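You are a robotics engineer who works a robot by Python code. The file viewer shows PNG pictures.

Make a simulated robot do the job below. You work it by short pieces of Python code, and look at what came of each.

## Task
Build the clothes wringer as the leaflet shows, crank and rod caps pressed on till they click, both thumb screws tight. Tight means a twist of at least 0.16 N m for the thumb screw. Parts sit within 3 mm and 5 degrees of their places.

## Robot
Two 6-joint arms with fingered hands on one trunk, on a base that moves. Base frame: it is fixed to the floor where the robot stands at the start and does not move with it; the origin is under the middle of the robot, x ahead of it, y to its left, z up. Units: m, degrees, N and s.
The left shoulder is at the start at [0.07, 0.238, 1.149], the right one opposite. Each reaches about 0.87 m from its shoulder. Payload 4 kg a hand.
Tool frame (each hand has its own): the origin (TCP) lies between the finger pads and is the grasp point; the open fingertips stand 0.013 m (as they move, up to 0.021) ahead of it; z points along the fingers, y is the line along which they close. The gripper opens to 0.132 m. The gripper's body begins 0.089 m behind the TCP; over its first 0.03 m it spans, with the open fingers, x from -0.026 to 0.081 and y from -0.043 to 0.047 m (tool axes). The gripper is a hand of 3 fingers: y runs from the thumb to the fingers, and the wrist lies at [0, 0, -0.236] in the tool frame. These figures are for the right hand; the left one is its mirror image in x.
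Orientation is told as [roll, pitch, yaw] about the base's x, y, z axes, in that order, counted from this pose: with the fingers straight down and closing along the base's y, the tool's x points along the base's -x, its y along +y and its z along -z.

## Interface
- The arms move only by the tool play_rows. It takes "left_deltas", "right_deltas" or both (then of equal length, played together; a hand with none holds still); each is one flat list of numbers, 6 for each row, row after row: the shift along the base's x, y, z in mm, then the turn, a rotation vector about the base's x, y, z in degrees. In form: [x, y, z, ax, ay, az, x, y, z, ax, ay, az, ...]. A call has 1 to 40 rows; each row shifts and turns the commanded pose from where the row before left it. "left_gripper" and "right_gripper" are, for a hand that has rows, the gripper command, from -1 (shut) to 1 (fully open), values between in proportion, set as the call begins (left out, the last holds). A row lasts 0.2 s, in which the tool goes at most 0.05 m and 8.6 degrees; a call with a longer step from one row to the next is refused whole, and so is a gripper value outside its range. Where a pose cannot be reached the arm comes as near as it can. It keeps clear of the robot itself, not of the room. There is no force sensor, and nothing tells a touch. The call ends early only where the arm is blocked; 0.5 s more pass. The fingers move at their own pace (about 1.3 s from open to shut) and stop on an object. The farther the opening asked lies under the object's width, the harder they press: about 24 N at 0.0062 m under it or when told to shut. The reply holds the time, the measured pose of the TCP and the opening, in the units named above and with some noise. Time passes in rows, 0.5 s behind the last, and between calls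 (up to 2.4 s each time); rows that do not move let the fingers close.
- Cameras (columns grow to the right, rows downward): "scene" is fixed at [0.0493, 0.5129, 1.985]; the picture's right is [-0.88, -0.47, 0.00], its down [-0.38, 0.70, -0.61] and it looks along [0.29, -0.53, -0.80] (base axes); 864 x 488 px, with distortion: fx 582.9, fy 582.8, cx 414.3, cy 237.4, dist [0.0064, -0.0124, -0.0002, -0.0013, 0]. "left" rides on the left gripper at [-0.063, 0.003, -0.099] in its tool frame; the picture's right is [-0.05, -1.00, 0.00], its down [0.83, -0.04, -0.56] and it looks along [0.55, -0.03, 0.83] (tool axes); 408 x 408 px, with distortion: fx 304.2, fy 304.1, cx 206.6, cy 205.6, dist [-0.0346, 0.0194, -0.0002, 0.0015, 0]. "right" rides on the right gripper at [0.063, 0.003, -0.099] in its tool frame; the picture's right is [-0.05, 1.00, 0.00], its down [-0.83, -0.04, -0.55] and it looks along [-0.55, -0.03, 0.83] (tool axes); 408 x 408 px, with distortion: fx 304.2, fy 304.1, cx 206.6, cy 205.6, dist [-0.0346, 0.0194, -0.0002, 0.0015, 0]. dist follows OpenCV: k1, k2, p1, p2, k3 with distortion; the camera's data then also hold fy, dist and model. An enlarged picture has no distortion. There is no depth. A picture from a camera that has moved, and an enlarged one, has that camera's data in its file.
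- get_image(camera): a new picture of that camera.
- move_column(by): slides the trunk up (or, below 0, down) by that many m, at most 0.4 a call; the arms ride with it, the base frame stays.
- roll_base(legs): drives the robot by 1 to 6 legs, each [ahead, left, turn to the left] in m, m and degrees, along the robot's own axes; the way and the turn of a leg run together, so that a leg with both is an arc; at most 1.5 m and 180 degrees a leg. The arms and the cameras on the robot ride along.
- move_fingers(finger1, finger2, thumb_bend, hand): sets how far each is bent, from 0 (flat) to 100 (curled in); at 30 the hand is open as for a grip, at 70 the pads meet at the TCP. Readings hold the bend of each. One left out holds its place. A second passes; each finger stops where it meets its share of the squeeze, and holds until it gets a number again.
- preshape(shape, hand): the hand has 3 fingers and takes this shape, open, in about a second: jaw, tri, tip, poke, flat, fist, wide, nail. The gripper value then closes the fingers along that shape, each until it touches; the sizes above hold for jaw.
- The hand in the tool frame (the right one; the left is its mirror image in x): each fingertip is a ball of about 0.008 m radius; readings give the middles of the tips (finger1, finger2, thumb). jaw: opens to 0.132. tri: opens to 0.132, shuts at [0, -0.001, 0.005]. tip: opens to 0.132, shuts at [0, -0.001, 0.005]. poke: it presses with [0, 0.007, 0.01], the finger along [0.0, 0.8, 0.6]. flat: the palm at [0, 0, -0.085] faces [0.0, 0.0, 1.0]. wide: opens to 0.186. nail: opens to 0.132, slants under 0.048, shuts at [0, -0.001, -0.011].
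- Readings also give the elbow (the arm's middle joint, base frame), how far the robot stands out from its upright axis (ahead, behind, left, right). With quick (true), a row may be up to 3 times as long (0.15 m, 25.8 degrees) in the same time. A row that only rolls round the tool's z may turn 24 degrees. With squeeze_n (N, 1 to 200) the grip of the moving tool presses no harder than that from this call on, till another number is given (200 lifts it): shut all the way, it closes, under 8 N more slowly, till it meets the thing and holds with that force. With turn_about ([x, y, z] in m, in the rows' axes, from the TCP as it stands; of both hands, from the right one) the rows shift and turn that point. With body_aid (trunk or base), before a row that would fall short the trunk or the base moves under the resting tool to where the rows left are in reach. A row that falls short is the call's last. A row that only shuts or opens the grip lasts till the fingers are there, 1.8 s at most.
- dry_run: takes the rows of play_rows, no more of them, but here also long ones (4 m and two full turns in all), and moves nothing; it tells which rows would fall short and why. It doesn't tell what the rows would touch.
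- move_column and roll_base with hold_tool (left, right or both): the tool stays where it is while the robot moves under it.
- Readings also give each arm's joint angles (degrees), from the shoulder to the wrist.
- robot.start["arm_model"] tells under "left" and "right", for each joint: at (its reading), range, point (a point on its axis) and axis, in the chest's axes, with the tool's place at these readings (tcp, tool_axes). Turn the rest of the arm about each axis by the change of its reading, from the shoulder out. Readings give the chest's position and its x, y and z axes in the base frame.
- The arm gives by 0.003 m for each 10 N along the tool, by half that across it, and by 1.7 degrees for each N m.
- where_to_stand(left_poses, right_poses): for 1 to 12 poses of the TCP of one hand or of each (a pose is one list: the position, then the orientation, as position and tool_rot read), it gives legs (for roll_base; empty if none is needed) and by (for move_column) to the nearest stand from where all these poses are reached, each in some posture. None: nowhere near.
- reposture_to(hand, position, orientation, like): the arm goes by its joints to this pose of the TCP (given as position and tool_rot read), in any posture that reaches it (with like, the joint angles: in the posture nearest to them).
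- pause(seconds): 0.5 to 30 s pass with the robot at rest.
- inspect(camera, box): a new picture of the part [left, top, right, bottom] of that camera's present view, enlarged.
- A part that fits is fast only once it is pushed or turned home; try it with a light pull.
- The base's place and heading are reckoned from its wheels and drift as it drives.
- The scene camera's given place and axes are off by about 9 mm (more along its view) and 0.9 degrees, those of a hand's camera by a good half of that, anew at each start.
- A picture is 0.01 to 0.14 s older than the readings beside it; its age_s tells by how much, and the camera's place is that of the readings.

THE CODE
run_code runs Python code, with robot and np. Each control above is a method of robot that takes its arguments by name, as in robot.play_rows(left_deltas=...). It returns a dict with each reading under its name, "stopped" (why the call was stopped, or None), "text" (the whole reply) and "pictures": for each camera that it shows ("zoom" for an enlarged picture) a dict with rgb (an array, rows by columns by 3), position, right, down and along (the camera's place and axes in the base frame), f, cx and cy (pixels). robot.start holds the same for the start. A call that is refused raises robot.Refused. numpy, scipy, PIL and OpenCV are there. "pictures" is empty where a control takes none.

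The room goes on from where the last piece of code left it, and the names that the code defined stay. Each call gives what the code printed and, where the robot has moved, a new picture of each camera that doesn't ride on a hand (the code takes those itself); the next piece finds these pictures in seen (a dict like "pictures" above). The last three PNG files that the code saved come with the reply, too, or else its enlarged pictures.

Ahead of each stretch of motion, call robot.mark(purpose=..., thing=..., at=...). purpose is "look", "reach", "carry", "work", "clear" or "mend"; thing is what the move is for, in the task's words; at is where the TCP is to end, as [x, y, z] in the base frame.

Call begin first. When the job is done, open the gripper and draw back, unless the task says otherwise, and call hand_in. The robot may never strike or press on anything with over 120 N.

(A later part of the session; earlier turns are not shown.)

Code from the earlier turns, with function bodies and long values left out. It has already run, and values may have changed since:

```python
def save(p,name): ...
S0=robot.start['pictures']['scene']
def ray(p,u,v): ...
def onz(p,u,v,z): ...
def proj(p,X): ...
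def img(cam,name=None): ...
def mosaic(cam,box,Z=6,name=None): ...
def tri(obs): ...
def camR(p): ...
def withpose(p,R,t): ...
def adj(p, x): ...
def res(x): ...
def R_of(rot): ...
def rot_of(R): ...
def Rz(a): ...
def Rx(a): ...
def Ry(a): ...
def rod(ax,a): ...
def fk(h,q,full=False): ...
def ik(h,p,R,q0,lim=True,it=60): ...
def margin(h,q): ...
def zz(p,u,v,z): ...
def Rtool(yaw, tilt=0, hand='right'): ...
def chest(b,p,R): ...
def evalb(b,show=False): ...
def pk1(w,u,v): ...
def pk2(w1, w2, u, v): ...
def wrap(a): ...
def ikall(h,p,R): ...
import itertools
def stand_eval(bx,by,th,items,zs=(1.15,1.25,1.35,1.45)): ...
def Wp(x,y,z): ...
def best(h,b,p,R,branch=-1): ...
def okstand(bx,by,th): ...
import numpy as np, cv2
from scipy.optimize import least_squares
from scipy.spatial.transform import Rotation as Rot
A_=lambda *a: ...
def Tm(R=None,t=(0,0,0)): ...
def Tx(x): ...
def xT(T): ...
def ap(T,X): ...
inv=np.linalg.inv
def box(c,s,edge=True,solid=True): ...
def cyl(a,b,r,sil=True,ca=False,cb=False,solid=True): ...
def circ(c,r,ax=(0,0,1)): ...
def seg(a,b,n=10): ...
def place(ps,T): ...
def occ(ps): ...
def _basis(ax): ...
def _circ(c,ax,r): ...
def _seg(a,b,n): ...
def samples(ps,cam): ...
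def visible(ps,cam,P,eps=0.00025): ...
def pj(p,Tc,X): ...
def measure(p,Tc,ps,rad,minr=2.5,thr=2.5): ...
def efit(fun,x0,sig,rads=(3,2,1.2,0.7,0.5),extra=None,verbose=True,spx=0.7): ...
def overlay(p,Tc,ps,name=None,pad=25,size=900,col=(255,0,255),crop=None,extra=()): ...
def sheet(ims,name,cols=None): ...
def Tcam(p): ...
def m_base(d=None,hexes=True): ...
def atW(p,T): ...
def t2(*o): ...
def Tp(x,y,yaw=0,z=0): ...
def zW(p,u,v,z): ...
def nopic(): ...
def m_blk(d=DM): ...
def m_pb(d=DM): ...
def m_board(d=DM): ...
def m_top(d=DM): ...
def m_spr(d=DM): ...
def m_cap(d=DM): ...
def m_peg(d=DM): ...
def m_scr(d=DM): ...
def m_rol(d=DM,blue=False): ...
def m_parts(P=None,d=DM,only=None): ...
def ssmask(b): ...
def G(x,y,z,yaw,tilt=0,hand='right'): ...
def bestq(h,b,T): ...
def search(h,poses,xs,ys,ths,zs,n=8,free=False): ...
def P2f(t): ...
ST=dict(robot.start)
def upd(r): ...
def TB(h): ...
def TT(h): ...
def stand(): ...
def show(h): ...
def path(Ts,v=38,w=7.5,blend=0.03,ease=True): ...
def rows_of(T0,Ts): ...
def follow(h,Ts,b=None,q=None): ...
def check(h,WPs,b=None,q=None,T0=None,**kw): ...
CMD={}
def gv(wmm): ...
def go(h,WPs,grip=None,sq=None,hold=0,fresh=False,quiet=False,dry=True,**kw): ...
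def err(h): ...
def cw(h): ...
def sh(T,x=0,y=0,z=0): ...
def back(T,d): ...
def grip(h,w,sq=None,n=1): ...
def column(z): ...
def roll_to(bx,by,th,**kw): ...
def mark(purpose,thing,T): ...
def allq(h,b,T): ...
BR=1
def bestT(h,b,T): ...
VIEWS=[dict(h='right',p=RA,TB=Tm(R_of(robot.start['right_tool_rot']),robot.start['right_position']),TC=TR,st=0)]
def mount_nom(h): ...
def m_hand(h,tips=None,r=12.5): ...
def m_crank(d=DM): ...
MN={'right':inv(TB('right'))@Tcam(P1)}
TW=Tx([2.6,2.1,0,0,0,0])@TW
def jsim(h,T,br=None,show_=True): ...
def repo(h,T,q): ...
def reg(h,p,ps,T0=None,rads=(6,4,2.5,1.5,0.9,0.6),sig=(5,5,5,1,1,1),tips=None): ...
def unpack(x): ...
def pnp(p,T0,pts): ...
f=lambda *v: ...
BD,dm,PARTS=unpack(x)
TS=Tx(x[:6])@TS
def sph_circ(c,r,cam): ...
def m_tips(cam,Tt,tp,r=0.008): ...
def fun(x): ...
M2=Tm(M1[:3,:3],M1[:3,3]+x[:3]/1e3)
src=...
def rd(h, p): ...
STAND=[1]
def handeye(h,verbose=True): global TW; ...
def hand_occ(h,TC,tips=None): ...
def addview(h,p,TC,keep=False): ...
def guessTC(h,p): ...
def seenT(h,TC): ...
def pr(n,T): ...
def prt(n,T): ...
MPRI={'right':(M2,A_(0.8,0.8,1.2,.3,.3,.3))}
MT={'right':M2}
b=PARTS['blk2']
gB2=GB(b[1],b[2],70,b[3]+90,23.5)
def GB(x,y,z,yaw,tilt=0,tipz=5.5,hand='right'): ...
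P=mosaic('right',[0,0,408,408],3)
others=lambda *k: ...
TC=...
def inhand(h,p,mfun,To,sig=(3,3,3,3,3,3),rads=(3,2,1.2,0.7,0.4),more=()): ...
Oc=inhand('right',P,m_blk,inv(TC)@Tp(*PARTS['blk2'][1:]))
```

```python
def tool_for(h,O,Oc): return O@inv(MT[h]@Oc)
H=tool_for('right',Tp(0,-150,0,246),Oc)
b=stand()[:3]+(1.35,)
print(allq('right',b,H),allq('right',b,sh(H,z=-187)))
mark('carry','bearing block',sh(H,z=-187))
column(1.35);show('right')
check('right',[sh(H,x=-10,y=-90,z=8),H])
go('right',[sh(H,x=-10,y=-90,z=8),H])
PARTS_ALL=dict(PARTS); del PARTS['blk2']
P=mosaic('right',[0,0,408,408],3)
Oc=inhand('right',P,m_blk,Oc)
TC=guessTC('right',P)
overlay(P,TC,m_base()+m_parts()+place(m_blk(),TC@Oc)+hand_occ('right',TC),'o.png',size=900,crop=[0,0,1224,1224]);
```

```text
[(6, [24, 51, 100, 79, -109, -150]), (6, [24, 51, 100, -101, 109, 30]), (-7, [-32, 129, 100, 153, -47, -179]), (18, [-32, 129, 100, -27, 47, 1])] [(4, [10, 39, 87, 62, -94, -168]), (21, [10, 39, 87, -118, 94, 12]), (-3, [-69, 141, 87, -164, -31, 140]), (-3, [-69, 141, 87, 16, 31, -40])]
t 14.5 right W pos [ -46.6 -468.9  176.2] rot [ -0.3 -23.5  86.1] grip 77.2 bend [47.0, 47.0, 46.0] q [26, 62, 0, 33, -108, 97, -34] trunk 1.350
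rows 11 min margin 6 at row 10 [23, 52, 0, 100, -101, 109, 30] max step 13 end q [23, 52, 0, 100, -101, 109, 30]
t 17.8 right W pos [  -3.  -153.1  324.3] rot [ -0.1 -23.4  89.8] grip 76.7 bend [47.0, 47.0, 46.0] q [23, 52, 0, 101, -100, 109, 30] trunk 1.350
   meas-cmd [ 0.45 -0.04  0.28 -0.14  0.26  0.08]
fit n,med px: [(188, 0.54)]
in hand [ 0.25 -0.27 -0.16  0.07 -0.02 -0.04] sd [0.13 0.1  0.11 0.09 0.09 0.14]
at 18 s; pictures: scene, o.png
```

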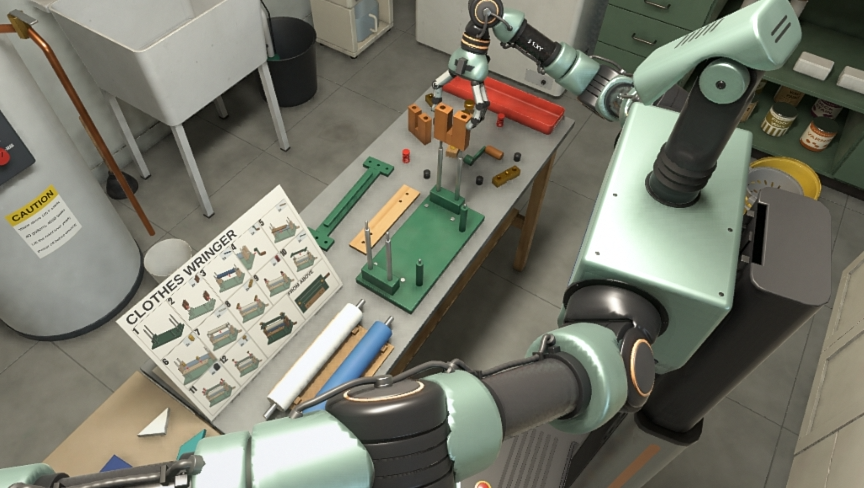

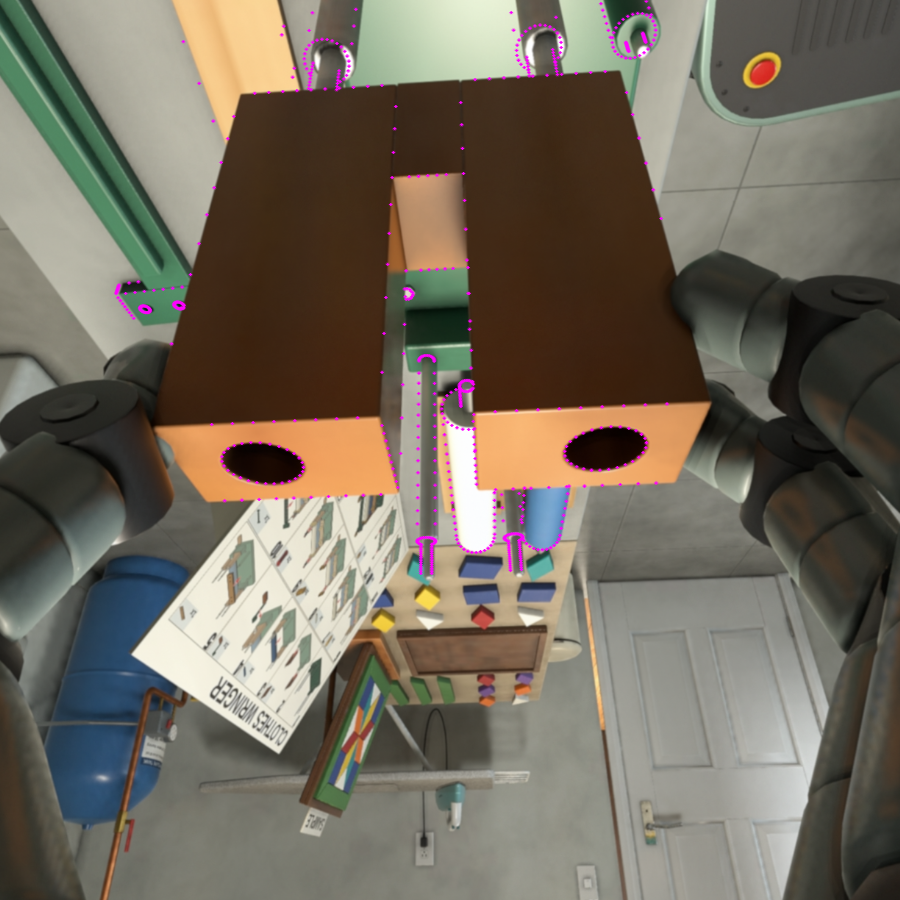

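```python
BUILT=[]
def static(*skip): return m_base()+m_parts(only=others(*skip))+sum([place(f(),T) for f,T in BUILT],[])
def sbox(pts,pad=12):
    uv=pj(S0,TS,np.array(pts))[0];lo=uv.min(0)-pad;hi=uv.max(0)+pad
    return [int(max(lo[0],0)),int(max(lo[1],0)),int(min(hi[0],864)),int(min(hi[1],488))]
def locate(h,mfun,Oc,P=None,S=None,skip=(),rads=(3,2,1.3,0.8,0.5),so=(3,3,3,2,2,2),add=True,pic=True,Z=3,TC0=None,size=800,crop=None,sc=(1.5,1.5,1.5,.3,.3,.3)):
    P=P or mosaic(h,[0,0,408,408],Z);TC0=guessTC(h,P) if TC0 is None else TC0;st=static(*skip)
    if S is None:
        X=samples(place(mfun(),TC0@Oc),TS[:3,3])[0];S=mosaic('scene',sbox(X,22),6)
    def fun(x):
        TC=TC0@Tx(x[:6]);ob=place(mfun(),TC@Oc@Tx(x[6:12]));ho=hand_occ(h,TC)
        return [(P,TC,st+ob+ho),(S,TS,occ(st)+ob+ho)]
    x,sd=efit(fun,np.zeros(12),list(sc)+list(so),rads=rads)
    TC=TC0@Tx(x[:6]);Oc=Oc@Tx(x[6:12]);print('cam',np.round(x[:6],2),'sd',np.round(sd[:6],2),'\nobj',np.round(x[6:],2),'sd',np.round(sd[6:],2));pr('OBJECT',TC@Oc)
    if add: addview(h,P,TC)
    if pic:
        V=fun(x);sheet([overlay(*V[0],size=size,crop=crop or [0,0,408*Z,408*Z]),overlay(S,TS,st+place(mfun(),TC@Oc)+hand_occ(h,TC),size=min(size,700),crop=[0,0,S['rgb'].shape[1],S['rgb'].shape[0]])],'o.png')
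    LAST.update(P=P,S=S,TC=TC)
    return TC,Oc
LAST={}
TC,Oc=locate('right',m_blk,Oc,P=P)
```

```text
fit n,med px: [(677, 0.43), (188, 0.18)]
cam [-1.3  -0.38 -0.43 -0.08 -0.07 -0.08] sd [0.12 0.23 0.12 0.03 0.02 0.03] 
obj [-0.01  0.03 -0.07 -0.06  0.02  0.03] sd [0.09 0.08 0.08 0.07 0.07 0.1 ]
OBJECT [   1.53 -151.07  245.65] [-0.05  0.12  0.09]
mount [-0.5  -0.45  0.47 -0.05 -0.07 -0.42] TW [ 475.49 -274.26  780.8     0.      0.     -4.94] res last [[-0.38, -0.28, 0.79, -0.11, -0.19, -0.02], [-0.31, 0.42, -0.57, -0.03, 0.02, -0.04], [0.25, -0.41, -0.13, 0.07, -0.06, -0.02]]
at 18 s; pictures: o.png
```

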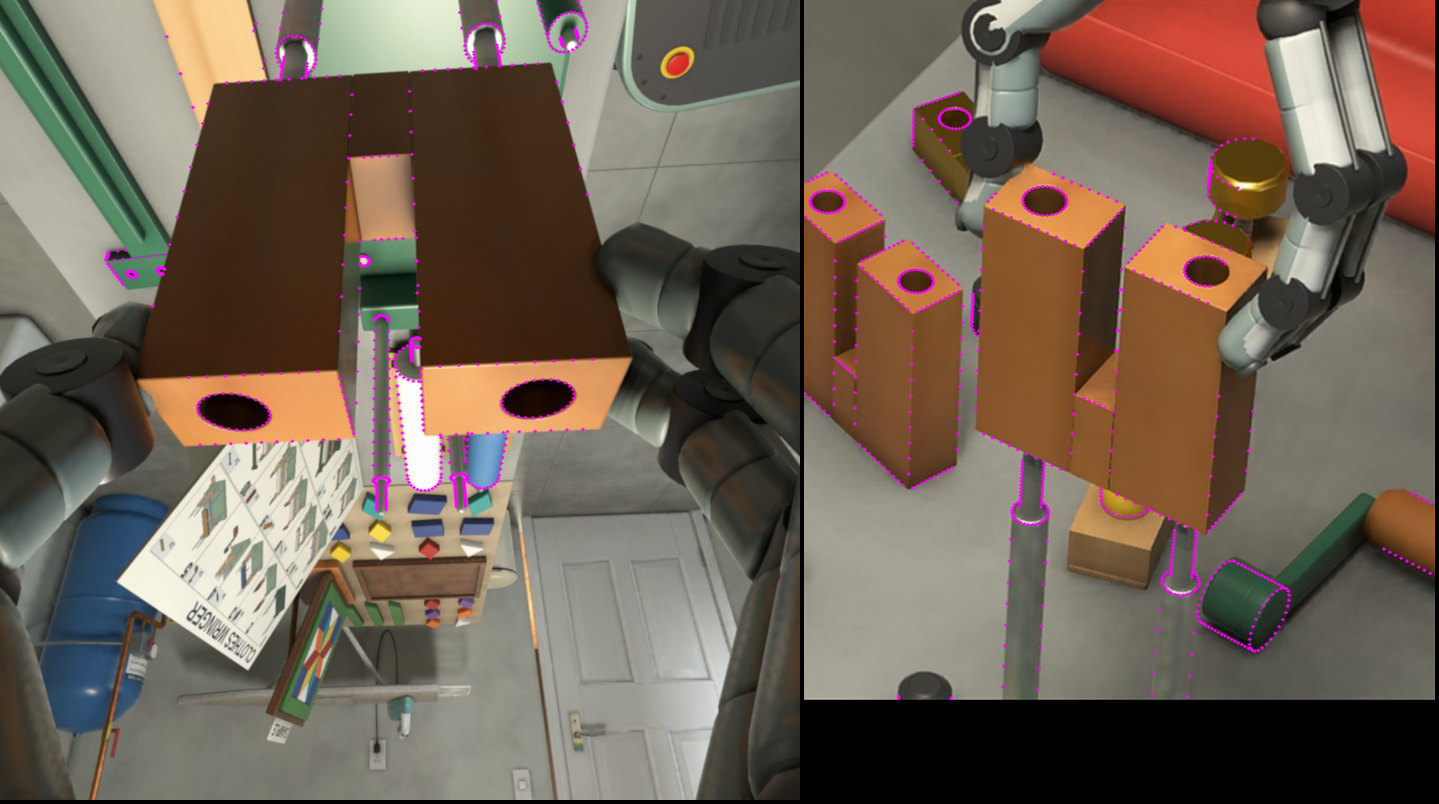

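```python
def to(h,Ocur,Ot): return Ot@inv(Ocur)@cw(h)
O=TC@Oc
go('right',[to('right',O,Tp(0,-150,0,238)),to('right',O,Tp(0,-150,0,215))],v=14,blend=0.004)
TC,Oc=locate('right',m_blk,Oc,rads=(2,1.3,0.8,0.5),size=600)
```

```text
t 19.0 right W pos [  -3.3 -151.3  293.9] rot [ -0.6 -23.7  89.6] grip 76.7 bend [47.0, 47.0, 46.0] q [19, 52, 0, 100, -102, 105, 28] trunk 1.350
   meas-cmd [ 1.28  0.78  0.24  0.1  -0.08 -0.03]
fit n,med px: [(599, 0.42), (188, 0.21)]
cam [-0.45  0.62 -1.04 -0.01  0.14  0.02] sd [0.15 0.32 0.14 0.04 0.02 0.04] 
obj [ 0.   -0.04  0.02  0.   -0.02 -0.03] sd [0.09 0.08 0.08 0.07 0.07 0.1 ]
OBJECT [   0.09 -149.64  216.05] [ 0.2  -0.16  0.1 ]
mount [-0.49 -0.44  0.48 -0.06 -0.07 -0.44] TW [ 475.41 -274.17  780.64    0.      0.     -4.93] res last [[-0.33, 0.43, -0.4, -0.02, 0.02, -0.03], [0.22, -0.36, 0.03, 0.08, -0.06, -0.01], [0.04, -0.11, -1.05, -0.11, -0.01, -0.05]]
at 19 s; pictures: scene, o.png
```

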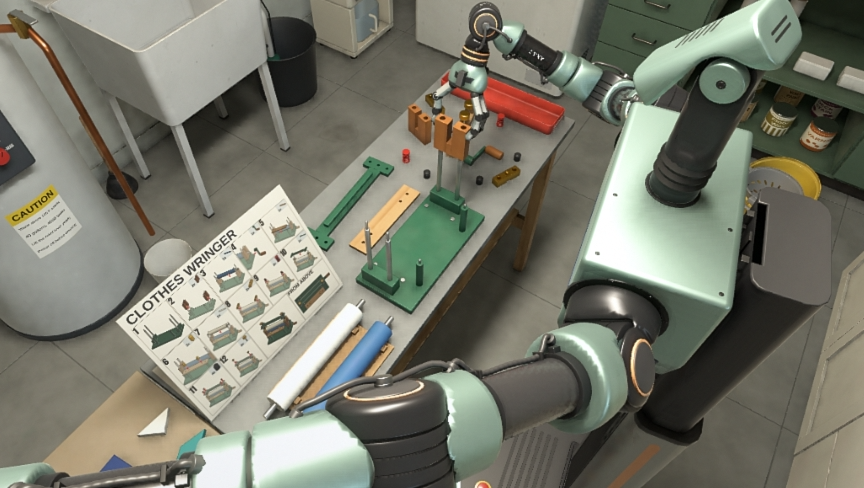

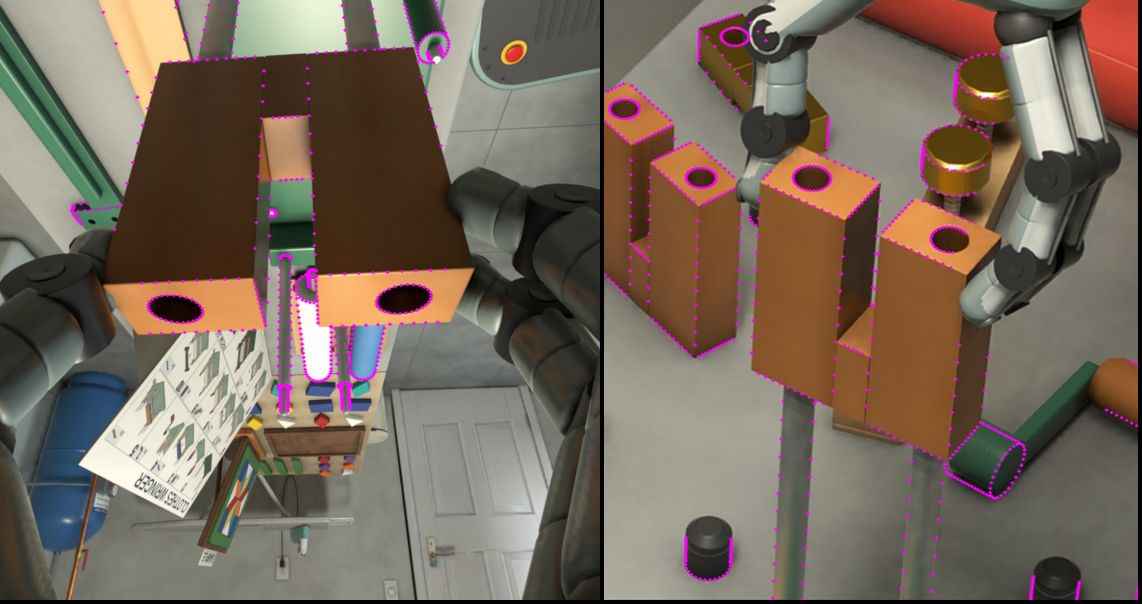

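```python
O=TC@Oc;e0=err('right')
T1=to('right',O,Tp(0,-150,0,199))
go('right',T1,v=7)
P=mosaic('right',[60,0,380,260],3);Oc2=inhand('right',P,m_blk,Oc,rads=(3,1.5,0.7))
slip=np.linalg.norm(xT(inv(Oc)@Oc2)[:3]);dz=err('right')[2]-e0[2];print(slip,dz)
if slip<1 and dz<2:
    go('right',[sh(T1,z=-137)],v=20)
    TC,Oc=locate('right',m_blk,Oc2,rads=(2,1.3,0.8,0.5),size=600)
else: nopic()
```

```text
t 20.2 right W pos [  -4.1 -152.6  277.2] rot [ -0.2 -23.4  89.6] grip 76.6 bend [47.0, 47.0, 46.0] q [17, 51, 0, 100, -104, 104, 26] trunk 1.350
   meas-cmd [ 0.26 -0.32  0.37  0.01  0.13  0.22]
fit n,med px: [(191, 0.4)]
in hand [ 0.57  1.03 -0.03  0.79 -0.3   0.02] sd [0.1  0.09 0.09 0.08 0.07 0.12]
1.1817704895342072 0.13097274171536277
at 20 s; pictures: scene, n.png
```

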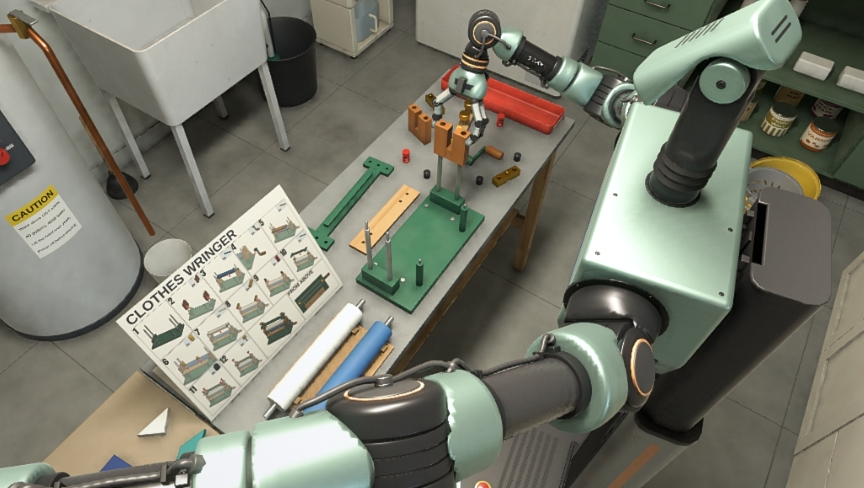

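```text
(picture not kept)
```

```python
TC,Oc=locate('right',m_blk,Oc2,rads=(2,1.3,0.8,0.5),size=600,pic=False)
O=TC@Oc
top=ap(O,(0,0,0.072))*1e3;print('at the fingers',top)
if abs(top[2]-72-199)<2.5 and np.hypot(top[0],top[1]+150)<2.5:
    T1=sh(cw('right'),-top[0],-150-top[1],0)
    go('right',[sh(T1,z=-12),sh(T1,z=62-(top[2]-72))],v=20,blend=0)
    TC,Oc=locate('right',m_blk,Oc,rads=(2,1.3,0.8,0.5),size=600)
else: nopic()
```

```text
fit n,med px: [(643, 0.44), (184, 0.22)]
cam [ 0.4  -1.07 -0.49 -0.12  0.09 -0.08] sd [0.15 0.3  0.13 0.04 0.02 0.03] 
obj [ 0.01 -0.01 -0.02 -0.02 -0.01 -0.  ] sd [0.09 0.08 0.08 0.07 0.07 0.1 ]
OBJECT [  -0.56 -149.95  197.84] [ 0.79 -0.22  0.13]
mount [-0.48 -0.29  0.45 -0.06 -0.09 -0.44] TW [ 475.49 -274.09  780.72    0.      0.     -4.95] res last [[0.1, -0.52, 0.03, 0.09, -0.04, 0.0], [-0.08, -0.28, -1.06, -0.1, 0.0, -0.04], [0.8, 0.44, 0.07, -0.02, -0.11, -0.1]]
at the fingers [  -0.8447 -150.9441  269.8332]
t 22.8 right W pos [  -3.  -152.2  142.3] rot [ -0.  -23.4  89.7] grip 76.6 bend [47.0, 47.0, 46.0] q [10, 40, 0, 88, -117, 94, 12] trunk 1.350
   meas-cmd [ 0.58 -0.86  1.41  0.01  0.31  0.3 ]
fit n,med px: [(665, 0.46), (160, 0.25)]
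cam [ 0.75 -1.57  0.63  0.06 -0.04  0.05] sd [0.08 0.08 0.08 0.02 0.02 0.03] 
obj [-0.3  -1.21  0.17 -0.7   0.19 -0.08] sd [0.11 0.08 0.08 0.07 0.08 0.11]
OBJECT [   0.04 -150.38   62.5 ] [-0.04  0.2   0.03]
mount [-0.46 -0.16  0.43 -0.05 -0.08 -0.4 ] TW [ 475.6  -274.08  780.9     0.      0.     -4.98] res last [[-0.2, -0.45, -1.19, -0.1, -0.0, -0.05], [0.68, 0.27, -0.07, -0.01, -0.12, -0.11], [0.9, 0.57, 1.34, 0.01, 0.05, 0.06]]
at 23 s; pictures: scene, o.png
```

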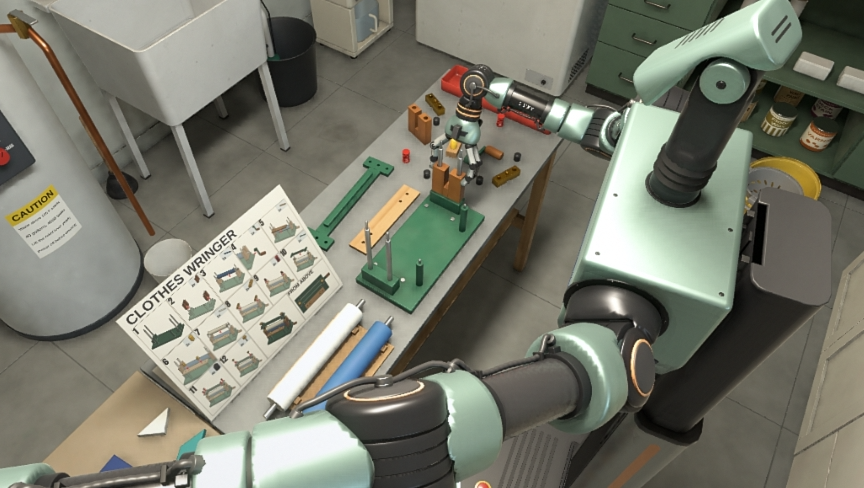

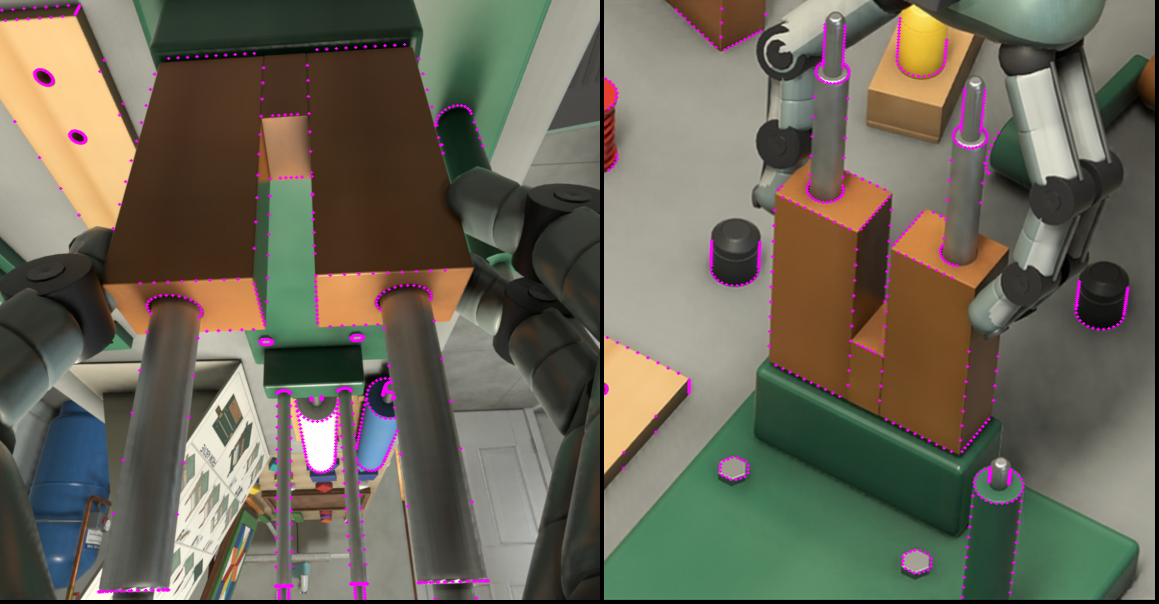

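```python
go('right',sh(cw('right'),z=-4.2),dry=False)
mark('clear','bearing block',back(cw('right'),90))
grip('right',112)
def bestT(h,b,T):
    T=TW@T; bb=(-99,None)
    for q in ikall(h,*chest(b,T[:3,3],T[:3,:3])):
        if (BR and q[5]*BR<0) or q[1]>82: continue
        m=margin(h,q); m[2]=min(m[2],q[3]-15);m[1]=min(m[1],90-q[1])
        if m.min()>bb[0]: bb=(m.min(),q)
    return bb
b=PARTS['blk1'];gB1=GB(b[1],b[2],68,b[3]+90,24)
HL=GB(0,150,246+68,90,24)
print('blk1');search('right',[gB1,sh(gB1,z=70),G(100,-330,220,80,24)],np.arange(-0.1,0.21,0.025),np.arange(-0.35,-0.09,0.025),range(0,41,5),(1.35,),8)
print('left');search('right',[HL,sh(HL,z=-187)],np.arange(-0.1,0.16,0.025),np.arange(-0.3,0.01,0.025),range(10,51,5),(1.35,),8)
print('both');search('right',[HL,sh(HL,z=-187),gB1,sh(gB1,z=70)],np.arange(-0.15,0.16,0.025),np.arange(-0.4,0.01,0.025),range(10,51,5),(1.35,),4)
nopic()
```

```text
t 23.3 right W pos [  -3.6 -151.9  139.4] rot [ -0.  -23.4  89.7] grip 76.7 bend [47.0, 47.0, 46.0] q [10, 39, 0, 88, -118, 94, 12] trunk 1.350
   meas-cmd [-0.05 -0.52  2.91  0.01  0.31  0.3 ]
t 24.8 right W pos [  -4.3 -152.2  137.1] rot [ -0.  -23.4  89.7] grip 111.4 bend [36.0, 36.0, 36.0] q [10, 39, 0, 88, -118, 94, 12] trunk 1.350
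   tips [[11.4, 64.0, 4.9], [-12.8, 63.7, 5.1], [-0.2, -64.7, 4.2]]
blk1
(29.5, -0.0, -0.35, 15, 1.35, [37, 30, 30], '')
(27.8, 0.02, -0.3, 10, 1.35, [35, 28, 31], '')
(27.8, 0.05, -0.32, 10, 1.35, [35, 28, 28], '')
(27.1, -0.03, -0.35, 15, 1.35, [28, 30, 27], '')
(27.1, 0.02, -0.32, 10, 1.35, [34, 27, 27], '')
(26.9, 0.05, -0.35, 10, 1.35, [34, 27, 30], '')
(26.4, 0.02, -0.27, 10, 1.35, [30, 28, 26], '')
(25.9, 0.05, -0.25, 5, 1.35, [29, 26, 26], '')
left
(25.0, -0.08, 0.0, 25, 1.35, [25, 33], '')
(23.7, -0.1, -0.05, 30, 1.35, [24, 34], '')
(23.5, -0.1, -0.1, 35, 1.35, [23, 36], '')
(23.0, -0.05, -0.02, 25, 1.35, [23, 31], '')
(22.6, -0.08, -0.17, 40, 1.35, [23, 35], '')
(22.3, -0.08, -0.27, 50, 1.35, [22, 32], '')
(22.3, -0.08, -0.22, 45, 1.35, [22, 34], '')
(22.3, -0.08, -0.12, 35, 1.35, [22, 33], '')
both
(4.4, -0.12, -0.4, 50, 1.35, [4, 14, 9, 11], '')
(3.6, -0.12, -0.4, 45, 1.35, [4, 8, 6, 21], '')
(1.3, -0.1, -0.4, 45, 1.35, [1, 6, 27, 11], '')
(0.6, -0.1, -0.4, 40, 1.35, [2, 1, 24, 24], '')
at 25 s; pictures: scene, n.png
```

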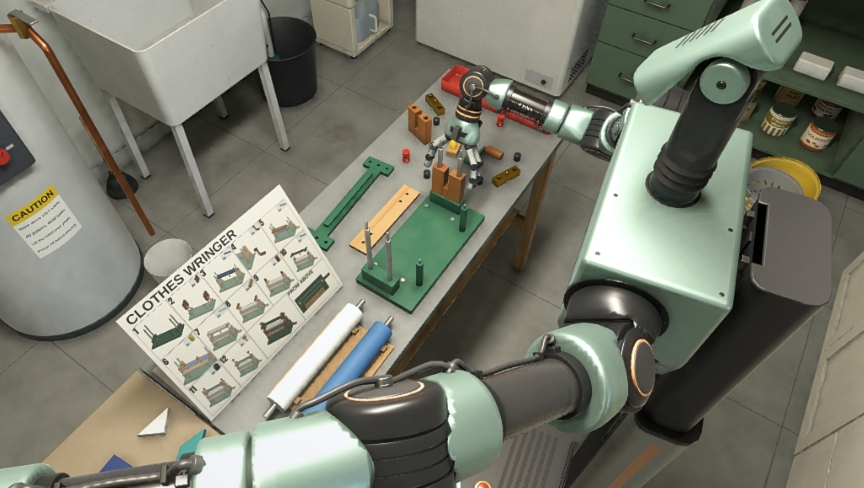

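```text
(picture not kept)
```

```python
BUILT.append((m_blk,Tp(0,-150,0,58.6)))
def pre(T,bn):
    x,y,a=ST['robot x, y, heading'];return inv(TW)@Tm(Rz(a),(x,y,0))@inv(Tm(Rz(bn[2]),(bn[0],bn[1],0)))@TW@T
def newstand(*bn):
    roll_to(*bn);STAND[0]+=1
bn=(0.03,-0.23,10)
hov=sh(gB1,z=75);print(allq('right',bn+(1.35,),hov),allq('right',bn+(1.35,),gB1))
Tpre=pre(hov,bn);prt('pre',Tpre)
w1=sh(cw('right'),y=-60,z=35)
check('right',[w1,Tpre])
```

```text
[(3, [30, 42, 54, 59, -87, -169]), (28, [30, 42, 54, -121, 87, 11])] [(-7, [35, 37, 35, 54, -77, 179]), (33, [35, 37, 35, -126, 77, -1])]
pre [  97.05 -282.33  148.02] [ -0.   -24.    65.31]
rows 6 min margin 21 at row 0 [10, 42, 0, 87, -115, 94, 11] max step 11 end q [31, 42, 0, 52, -121, 87, 10]
at 25 s; pictures: none, as the robot has not moved
```

```python
go('right',[w1,Tpre],blend=0.02)
mark('reach','bearing block',gB1)
newstand(*bn);show('right')
P=mosaic('right',[0,0,408,408],3)
TC=reg('right',P,static(),guessTC('right',P),rads=(8,6,4,2.5,1.5,1,0.6),sig=(6,6,3,.4,.4,.6));addview('right',P,TC)
prt('seen',seenT('right',TC));prt('hover',hov)
overlay(P,TC,static()+hand_occ('right',TC),'o.png',size=700,crop=[0,0,1224,1224]);
```

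```text
t 26.6 right W pos [  96.7 -282.7  149.8] rot [  0.2 -23.9  65.8] grip 111.6 bend [36.0, 36.0, 36.0] q [31, 43, 0, 52, -121, 88, 10] trunk 1.350
   meas-cmd [-0.37 -0.37  1.77 -0.02  0.21  0.55]
base [0.0236, -0.2292, 10.2]
t 28.6 right W pos [ 220.8 -349.4  149.3] rot [  0.3 -23.9  70.5] grip 111.6 bend [36.0, 36.0, 36.0] q [31, 43, 0, 53, -121, 87, 10] trunk 1.351
fit n,med px: [(593, 0.35)]
reg [-0.51 -1.28 -0.11 -0.04 -0.17  0.  ] sd [0.15 0.13 0.16 0.03 0.03 0.06]
mount [-0.43 -0.17  0.42 -0.04 -0.08 -0.41] TW [ 474.28 -273.53  781.02    0.      0.     -4.83] res last [[0.64, 0.28, -0.18, -0.02, -0.11, -0.1], [0.85, 0.58, 1.23, -0.0, 0.06, 0.06], [0.28, -0.0, 0.82, 0.07, -0.03, -0.03]]
seen [ 221.08 -350.62  148.86] [  0.23 -23.94  70.39]
hover [ 218.07 -351.28  148.02] [  0.   -24.    70.21]
at 29 s; pictures: scene, o.png
```

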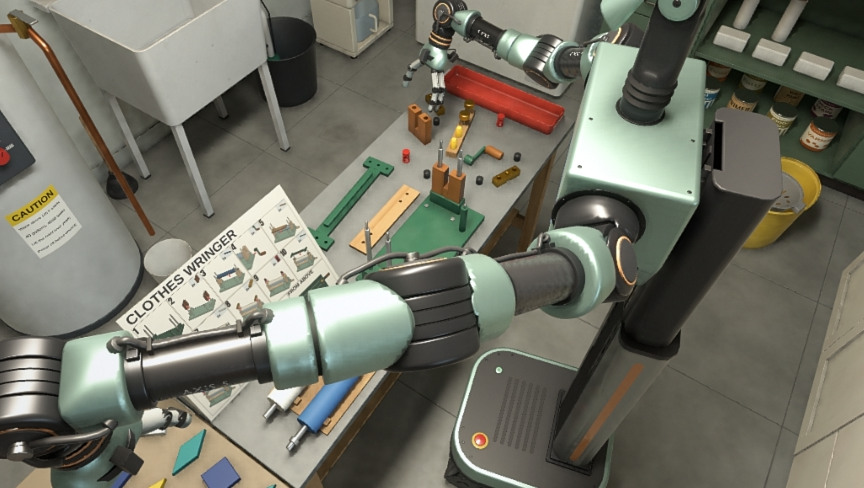

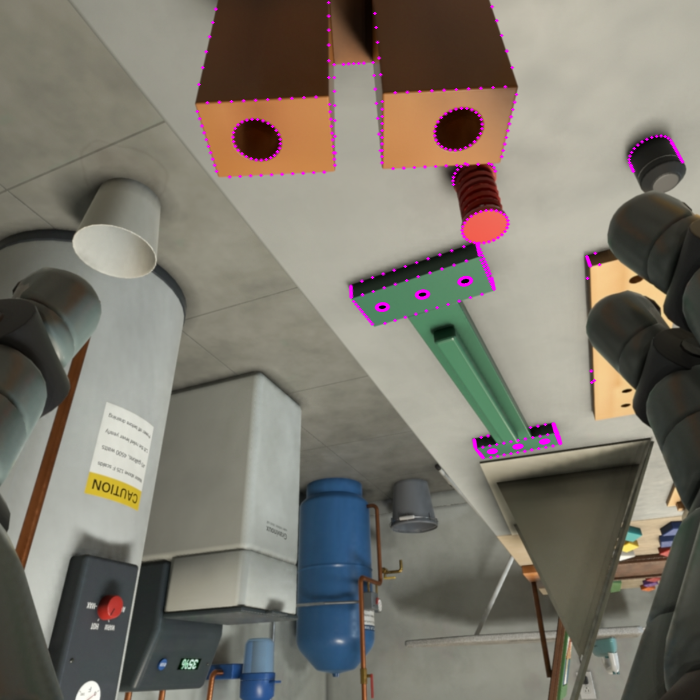

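```python
def sync(h,TC): CMD[h]=TW@seenT(h,TC)
sync('right',TC)
g=gB1@Tm(None,(0,0.0015,0))
go('right',[sh(g,z=35),g],v=22)
grip('right',0,sq=15)
B1=Tp(*PARTS['blk1'][1:]);del PARTS['blk1']
P=mosaic('right',[0,0,408,408],3)
TC,Oc=locate('right',m_blk,inv(guessTC('right',P))@B1,P=P,size=600)
```

```text
t 30.0 right W pos [ 216.4 -349.1   75.2] rot [  0.3 -23.8  70.3] grip 111.6 bend [36.0, 36.0, 36.0] q [34, 38, 0, 37, -124, 78, 0] trunk 1.351
   meas-cmd [-0.29  1.68  2.16 -0.1   0.33  0.24]
t 34.8 right W pos [ 216.8 -349.5   75.2] rot [  0.2 -23.8  70.3] grip 0.0 bend [71.0, 71.0, 70.0] q [34, 38, 0, 37, -124, 78, 0] trunk 1.351
   tips [[11.1, 4.1, 4.1], [-11.6, 4.4, 5.0], [0.7, -7.1, 3.9]]
fit n,med px: [(35, 0.18), (44, 1.11)]
cam [ 1.54 -0.14  1.06 -0.07  0.13  0.09] sd [0.78 0.78 0.55 0.21 0.17 0.25] 
obj [-1.82 -2.05  1.3   1.23 -0.16 -2.01] sd [0.55 1.9  0.25 1.06 0.47 0.63]
OBJECT [ 214.95 -348.8     0.79] [  1.31   0.   -21.74]
mount [-0.41 -0.17  0.41 -0.05 -0.09 -0.4 ] TW [ 475.03 -274.35  781.08    0.      0.     -4.86] res last [[0.83, 0.57, 1.17, 0.01, 0.07, 0.06], [0.8, -0.9, 0.52, 0.09, -0.02, -0.01], [-0.19, 0.88, 0.58, -0.13, -0.07, 0.02]]
at 35 s; pictures: scene, o.png
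```

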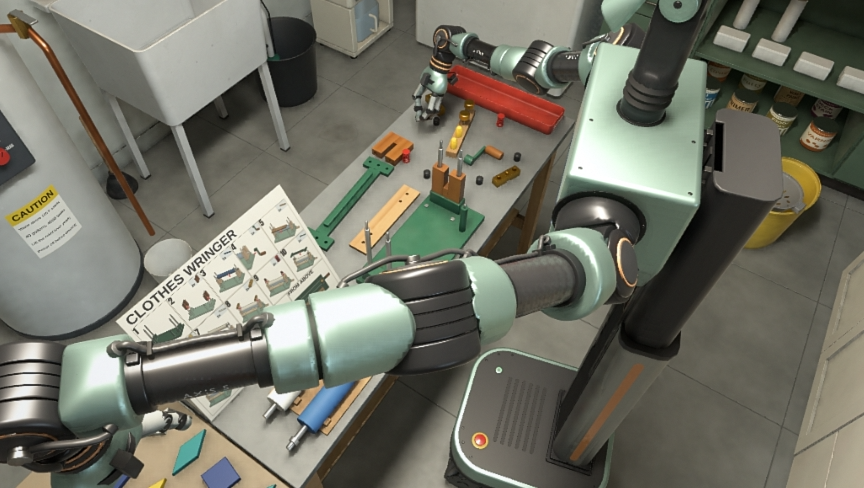

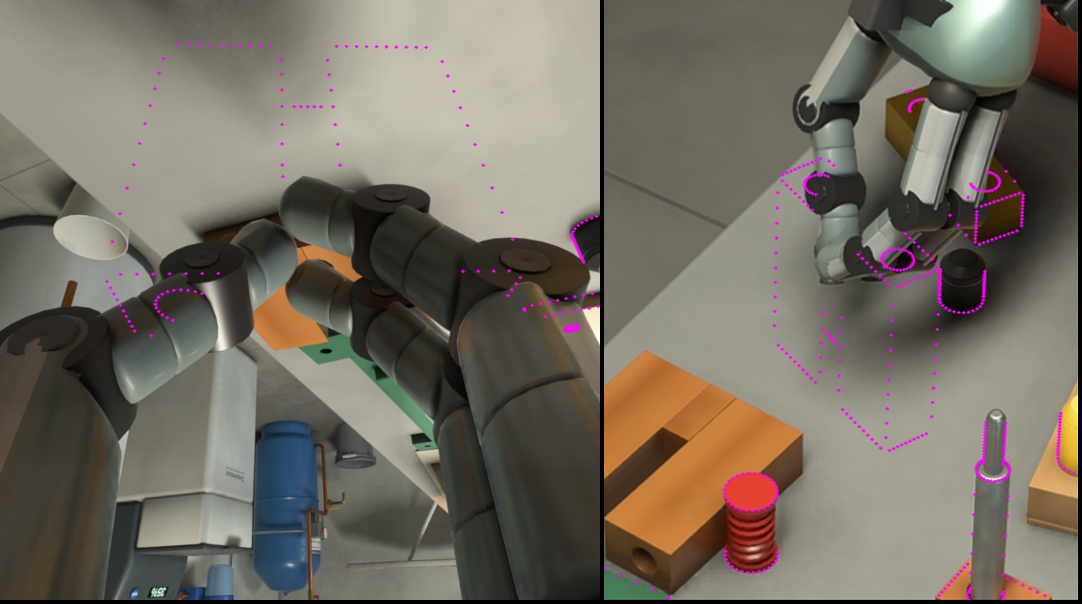

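```python
VIEWS.pop();handeye('right')
S=mosaic('scene',[355,95,455,190],6)
overlay(S,TS,m_parts(only=['spr1','top','cap1','cap3','pb1']),'o.png',size=1100,crop=[0,0,600,570]);
```

```text
mount [-0.43 -0.17  0.42 -0.04 -0.08 -0.41] TW [ 474.28 -273.53  781.02    0.      0.     -4.83] res last [[0.64, 0.28, -0.18, -0.02, -0.11, -0.1], [0.85, 0.58, 1.23, -0.0, 0.06, 0.06], [0.28, -0.0, 0.82, 0.07, -0.03, -0.03]]
at 35 s; pictures: o.png
```

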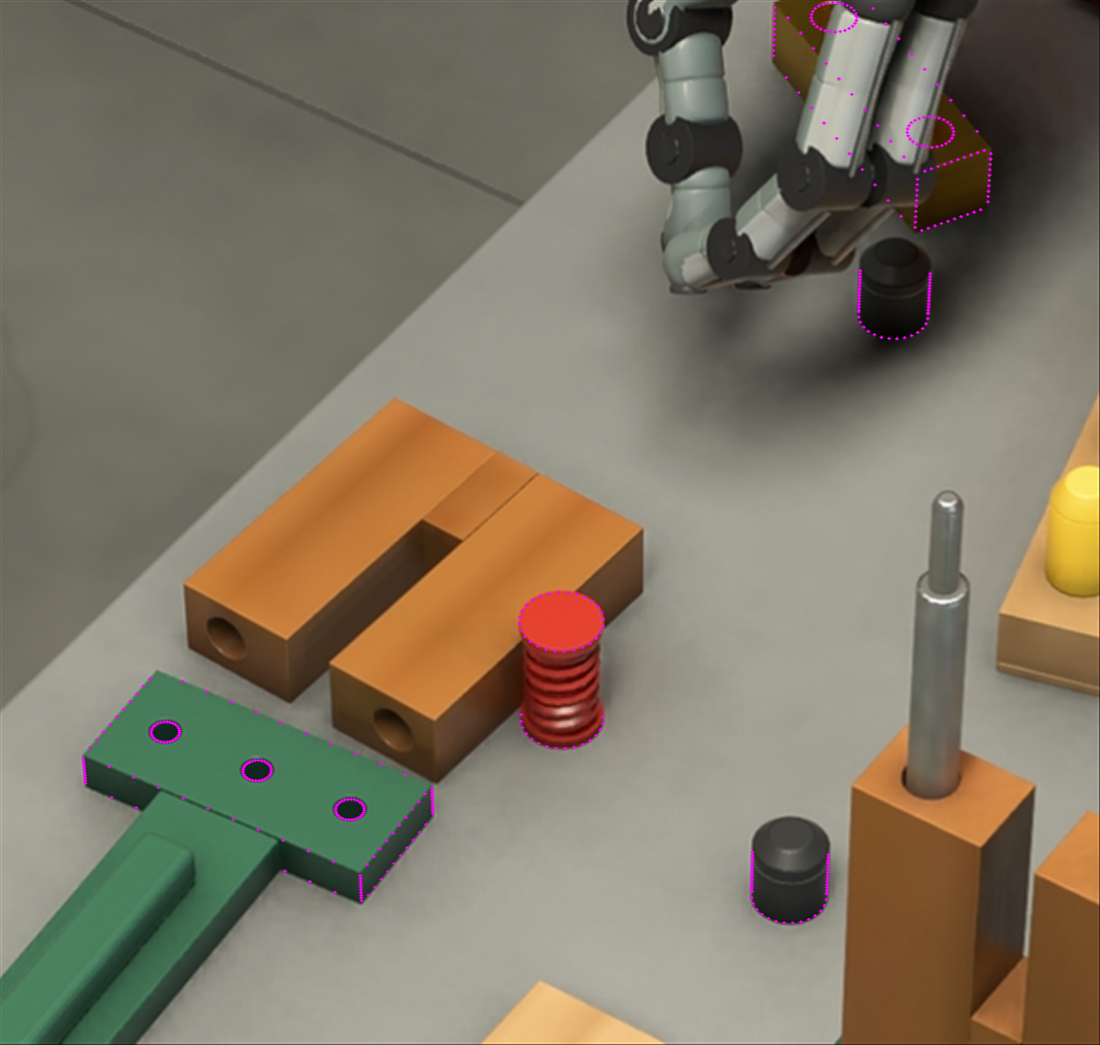

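```python
s_=atW(S,TS);k=600/1100
c=[zW(s_,u*k,v*k,24.5) for u,v in ((395,399),(644,529),(436,722),(184,585))];print(c)
mid=(c[0]+c[1])/2;d=c[0]-c[1];yaw=np.degrees(np.arctan2(d[1],d[0]))
OL=Tm(Rz(yaw)@Rx(-90),(mid[0]/1e3,mid[1]/1e3,0.0125))
x,sd=efit(lambda x:[(S,TS,place(m_blk(),OL@Tx(x))+occ(m_parts()))],np.zeros(6),[2,0,2,0,2,0],rads=(2,1,0.5));OL=OL@Tx(x);pr('lying',OL)
print('spring in block frame',ap(inv(OL),A_(*PARTS['spr1'][1:3],12)/1e3)*1e3)
print('table far edge',zW(s_,0,710*k,0),zW(s_,650*k,90*k,0))
nopic()
```

```text
[array([ 284.9, -295.8,   24.5]), array([ 201.6, -291.7,   24.5]), array([ 206. , -202.4,   24.5]), array([ 289.4, -206.5,   24.5])]
fit n,med px: [(211, 0.22)]
lying [ 243.92 -294.31   12.5 ] [-90.    0.   -2.9]
spring in block frame [-52.6401   0.5     49.9915]
table far edge [ 317.7 -161.4    0. ] [ 315.6 -464.7    0. ]
at 35 s; pictures: n.png
```

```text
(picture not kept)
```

```python
BR=-1
def grasp_lying(hh=72,lean=18,zb=13):
    p=ap(OL,A_(0,0,hh)/1e3)*1e3;return GB(p[0],p[1],zb,-92.9,lean)
gL=grasp_lying();Ot=inv(gL)@OL
HL=Tp(0,150,0,246)@inv(Ot);prt('hover',HL);print(np.round(HL[:3,:3],2))
print('pick');search('right',[gL,sh(gL,z=70),sh(gL,z=130)],np.arange(-0.0,0.21,0.025),np.arange(-0.35,-0.04,0.025),range(0,41,5),(1.35,),6)
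print('left');search('right',[HL,sh(HL,z=-187)],np.arange(-0.15,0.16,0.025),np.arange(-0.4,0.11,0.025),range(0,51,5),(1.35,),8)
print('both');search('right',[HL,sh(HL,z=-187),gL,sh(gL,z=70)],np.arange(-0.1,0.16,0.025),np.arange(-0.35,0.06,0.025),range(0,41,5),(1.2,1.28,1.35),6)
nopic()
```

```text
hover [  0.   144.27 319.7 ] [ -0.  72. -90.]
[[ 0.    1.   -0.  ]
 [ 0.31  0.    0.95]
 [ 0.95 -0.   -0.31]]
pick
(26.0, 0.05, -0.07, 30, 1.35, [27, 31, 26], '')
(25.3, 0.1, -0.05, 25, 1.35, [38, 30, 25], '')
(25.0, 0.03, -0.12, 35, 1.35, [27, 31, 25], '')
(23.8, 0.12, -0.1, 25, 1.35, [33, 26, 24], '')
(23.6, -0.0, -0.17, 40, 1.35, [26, 30, 24], '')
(23.5, 0.15, -0.05, 20, 1.35, [34, 27, 24], '')
left
(47.8, -0.15, -0.2, 30, 1.35, [49, 48], '')
(46.8, -0.12, -0.15, 25, 1.35, [47, 47], '')
(46.3, -0.15, -0.25, 35, 1.35, [46, 48], '')
(45.8, -0.15, -0.32, 40, 1.35, [46, 46], '')
(45.7, -0.15, -0.17, 30, 1.35, [46, 49], '')
(45.5, -0.15, -0.38, 45, 1.35, [46, 46], '')
(45.4, -0.15, -0.27, 35, 1.35, [47, 45], '')
(45.4, -0.12, -0.12, 25, 1.35, [45, 46], '')
both
(19.7, -0.03, -0.32, 40, 1.35, [21, 41, 20, 20], '')
(19.3, -0.03, -0.3, 40, 1.35, [19, 45, 20, 21], '')
(18.5, -0.03, -0.35, 40, 1.35, [23, 37, 19, 19], '')
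(18.4, -0.0, -0.27, 30, 1.35, [20, 34, 18, 20], '')
(18.1, -0.03, -0.27, 40, 1.35, [18, 47, 20, 23], '')
(18.1, -0.0, -0.25, 30, 1.35, [19, 39, 18, 21], '')
at 35 s; pictures: n.png
```

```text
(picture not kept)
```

```python
s0=atW(S0,TS)
l1=zW(s0,343,285.5,0);l2=zW(s0,212,421,0);print(l1,l2)
def onY(p,u,v,y): o,d=ray(p,u,v);return (o+d*(y/1e3-o[1])/d[1])*1e3
l3=onY(s0,279.5,184.6,l1[1]);l4=onY(s0,116.7,321.3,l2[1]);print(l3,l4)
def line_(a,b,n,r): return [np.r_[A_(*a)+(A_(*b)-A_(*a))*t,r] for t in np.linspace(0,1,n)]
OBS={}
OBS['rods']=np.array(sum([line_((x,y,60),(x,y,233),18,6) for x in (-28,28) for y in (-150,150)],[]))
OBS['posts']=np.array(sum([line_((-78,y,20),(-78,y,112),10,9) for y in (-100,100)],[]))
OBS['blkR']=np.array(sum([line_((-30,-150,z),(30,-150,z),7,17) for z in (50,80,110,136)],[]))
OBS['leaflet']=np.array(sum([line_(l1+(l3-l1)*t,l2+(l4-l2)*t,20,3) for t in np.linspace(0,1,14)],[])+line_(l3,(2*l3[0]-l1[0],l3[1],0),14,3))
def segd(P,a,b):
    d=b-a;t=np.clip((P-a)@d/(d@d),0,1);return np.linalg.norm(P-a-t[:,None]*d,axis=1)
def boxd(P,lo,hi): return np.linalg.norm(np.maximum(np.maximum(A_(*lo)-P,P-A_(*hi)),0),axis=1)
def clear(h,b,q,skip=()):
    p,R,pts,axs=fk(h,q,True);Tb=inv(TW)@Tm(Rz(b[2]),(b[0],b[1],b[3]));pts=ap(Tb,pts)*1e3;T=Tb@Tm(R,p);a6=Tb[:3,:3]@axs[4];out=[]
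    s=1 if h=='right' else -1
    for k,O in OBS.items():
        if k in skip: continue
        P,r=O[:,:3],O[:,3];L=ap(inv(T),P/1e3)*1e3;L[:,0]*=s
        for n,d in (('upper',segd(P,pts[1],pts[2])-58),('fore',segd(P,pts[2],pts[4])-45),('wrist',segd(P,pts[4]-a6*25,pts[4]+a6*25)-45),('hand',boxd(L,(-30,-48,-200),(30,48,-89))),('back',boxd(L,(-50,-25,-145),(0,25,-110))),('cam',boxd(L,(0,-20,-135),(90,25,-85)))):
            out.append((round(float((d-r).min())),n,k))
    return sorted(out)[:2]
def check(h,WPs,b=None,q=None,T0=None,**kw):
    Ts=path([TB(h) if T0 is None else TW@T0]+[TW@T for T in WPs],**kw);f=follow(h,Ts,b,q)
    i=int(np.argmin([a[0] for a in f]));c=min((clear(h,b or stand(),a[2])[0],j) for j,a in enumerate(f))
    print('rows',len(Ts),'min margin %.0f at row %d'%(f[i][0],i),np.round(f[i][2]).astype(int).tolist(),'max step %.0f'%max(a[1] for a in f),'end q',np.round(f[-1][2]).astype(int).tolist(),'clearance',c)
    return f[-1][2]
for b in [(0,-0.25,30,1.35),(-0.025,-0.3,40,1.35),(0.02,-0.15,25,1.35),(0.05,-0.1,20,1.35),(0.0,-0.15,30,1.35)]:
    print(b)
    for T in (gL,sh(gL,z=70),HL,sh(HL,z=-187)):
        m,q=bestT('right',b,T)
        print('  ',round(m),None if q is None else (np.round(q).astype(int).tolist(),clear('right',b,q)))
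nopic()
```

```text
[ 79.3 198.4   0. ] [ 97.7 615.1  -0. ]
[219.6835 198.4    276.0391] [215.2832 615.1    303.1697]
(0, -0.25, 30, 1.35)
   18 ([36, 28, 0, 33, 6, -79, 18], [(43, 'fore', 'rods'), (67, 'upper', 'rods')])
   21 ([29, 33, 0, 54, 11, -94, 19], [(65, 'fore', 'rods'), (76, 'upper', 'rods')])
   19 ([-7, 32, 0, 125, 78, -54, 48], [(81, 'fore', 'rods'), (107, 'wrist', 'rods')])
   39 ([-11, 16, 0, 96, 87, -54, 7], [(-10, 'fore', 'rods'), (15, 'wrist', 'blkR')])
(-0.025, -0.3, 40, 1.35)
   20 ([30, 35, 0, 35, 14, -79, 22], [(49, 'fore', 'rods'), (75, 'upper', 'rods')])
   21 ([23, 41, 0, 55, 21, -94, 26], [(81, 'fore', 'rods'), (99, 'upper', 'rods')])
   19 ([-12, 46, 0, 125, 80, -36, 55], [(96, 'fore', 'rods'), (109, 'wrist', 'rods')])
   45 ([-13, 22, 0, 96, 93, -43, 9], [(-21, 'fore', 'rods'), (15, 'wrist', 'blkR')])
(0.02, -0.15, 25, 1.35)
   13 ([37, 31, 0, 28, 7, -74, 9], [(47, 'fore', 'rods'), (73, 'upper', 'rods')])
   25 ([29, 36, 0, 52, 14, -90, 12], [(61, 'fore', 'rods'), (67, 'upper', 'rods')])
   17 ([-22, 62, 0, 127, 113, -32, 28], [(102, 'wrist', 'rods'), (115, 'fore', 'rods')])
   46 ([-17, 26, 0, 98, 100, -55, 0], [(-6, 'fore', 'rods'), (15, 'wrist', 'blkR')])
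(0.05, -0.1, 20, 1.35)
   17 ([35, 31, 0, 32, 7, -74, 6], [(43, 'fore', 'rods'), (67, 'upper', 'rods')])
   25 ([28, 36, 0, 54, 13, -90, 8], [(57, 'fore', 'rods'), (61, 'upper', 'rods')])
   12 ([-31, 78, 0, 129, 145, -24, -1], [(101, 'wrist', 'rods'), (125, 'fore', 'rods')])
   45 ([-20, 29, 0, 99, 103, -59, -3], [(-1, 'fore', 'rods'), (15, 'wrist', 'blkR')])
(0.0, -0.15, 30, 1.35)
   2 ([40, 36, 0, 17, 10, -68, 8], [(64, 'fore', 'rods'), (97, 'upper', 'rods')])
   27 ([26, 42, 0, 48, 19, -88, 12], [(69, 'fore', 'rods'), (79, 'upper', 'rods')])
   -99 None
   46 ([-20, 34, 0, 97, 111, -49, -4], [(-11, 'fore', 'rods'), (15, 'wrist', 'blkR')])
at 35 s; pictures: n.png
```

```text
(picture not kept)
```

```python
def search2(h,poses,xs,ys,ths,z,n=8,cmin=15,near=None,mmin=8):
    out=[]
    for bx,by,th in itertools.product(xs,ys,ths):
        if not okstand(bx,by,th): continue
        m=[];qs=[]
        for T in poses:
            a,q=bestT(h,(bx,by,th,z),T);m.append(a);qs.append(q)
            if a<mmin: break
        if m[-1]<mmin: continue
        c=min(clear(h,(bx,by,th,z),q)[0] for q in qs)
        sc=min(min(m),25)+min(c[0]-cmin,10)-(0 if near is None else 40*np.hypot(bx-near[0],by-near[1])+0.15*abs(th-near[2]))
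        out.append((round(float(sc),1),round(float(bx),3),round(float(by),3),th,[round(a) for a in m],c))
    for o in sorted(out,reverse=True)[:n]: print(o)
search2('right',[HL,sh(HL,z=-187)],np.arange(-0.2,0.11,0.025),np.arange(-0.2,0.21,0.025),range(-15,26,5),1.35,8,near=(0.05,-0.1,20))
print('with pick');search2('right',[HL,sh(HL,z=-187),gL,sh(gL,z=70)],np.arange(-0.0,0.21,0.025),np.arange(-0.15,0.21,0.025),range(-15,26,5),1.35,5,mmin=5)
print('pick');search2('right',[gL,sh(gL,z=70),sh(gL,z=130)],np.arange(-0.0,0.21,0.025),np.arange(-0.25,0.11,0.025),range(-15,26,5),1.35,5,near=(0.02,-0.15,10))
nopic()
```

```text
(20.8, 0.05, -0.075, 5, [25, 35], (14, 'fore', 'rods'))
(20.7, 0.05, -0.1, 5, [25, 31], (13, 'fore', 'rods'))
(20.7, 0.025, -0.1, 5, [30, 31], (14, 'fore', 'rods'))
(20.5, 0.025, -0.05, 5, [31, 34], (15, 'fore', 'rods'))
(20.5, -0.0, -0.075, 5, [31, 34], (15, 'fore', 'rods'))
(20.3, 0.05, -0.075, 0, [24, 29], (15, 'wrist', 'blkR'))
(20.3, 0.025, -0.075, 5, [30, 35], (14, 'fore', 'rods'))
(20.0, 0.075, -0.075, 0, [24, 30], (15, 'wrist', 'blkR'))
with pick
(15.3, 0.125, -0.075, 0, [15, 31, 18, 24], (15, 'wrist', 'blkR'))
(14.8, 0.125, -0.1, 0, [15, 26, 22, 22], (15, 'wrist', 'blkR'))
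(14.8, 0.125, -0.125, 0, [15, 21, 25, 21], (15, 'wrist', 'blkR'))
(14.4, 0.15, -0.075, -5, [14, 25, 22, 23], (15, 'wrist', 'blkR'))
(13.8, 0.175, -0.05, -10, [14, 21, 20, 25], (15, 'wrist', 'blkR'))
pick
(27.6, 0.1, -0.05, 25, [38, 30, 25], (35, 'fore', 'rods'))
(26.9, 0.125, -0.1, 25, [33, 26, 24], (35, 'fore', 'rods'))
(26.4, 0.1, -0.075, 25, [36, 27, 23], (31, 'fore', 'rods'))
(26.4, 0.075, -0.05, 25, [29, 29, 23], (39, 'fore', 'rods'))
(26.2, 0.125, -0.0, 20, [36, 31, 26], (38, 'fore', 'rods'))
at 35 s; pictures: n.png
```

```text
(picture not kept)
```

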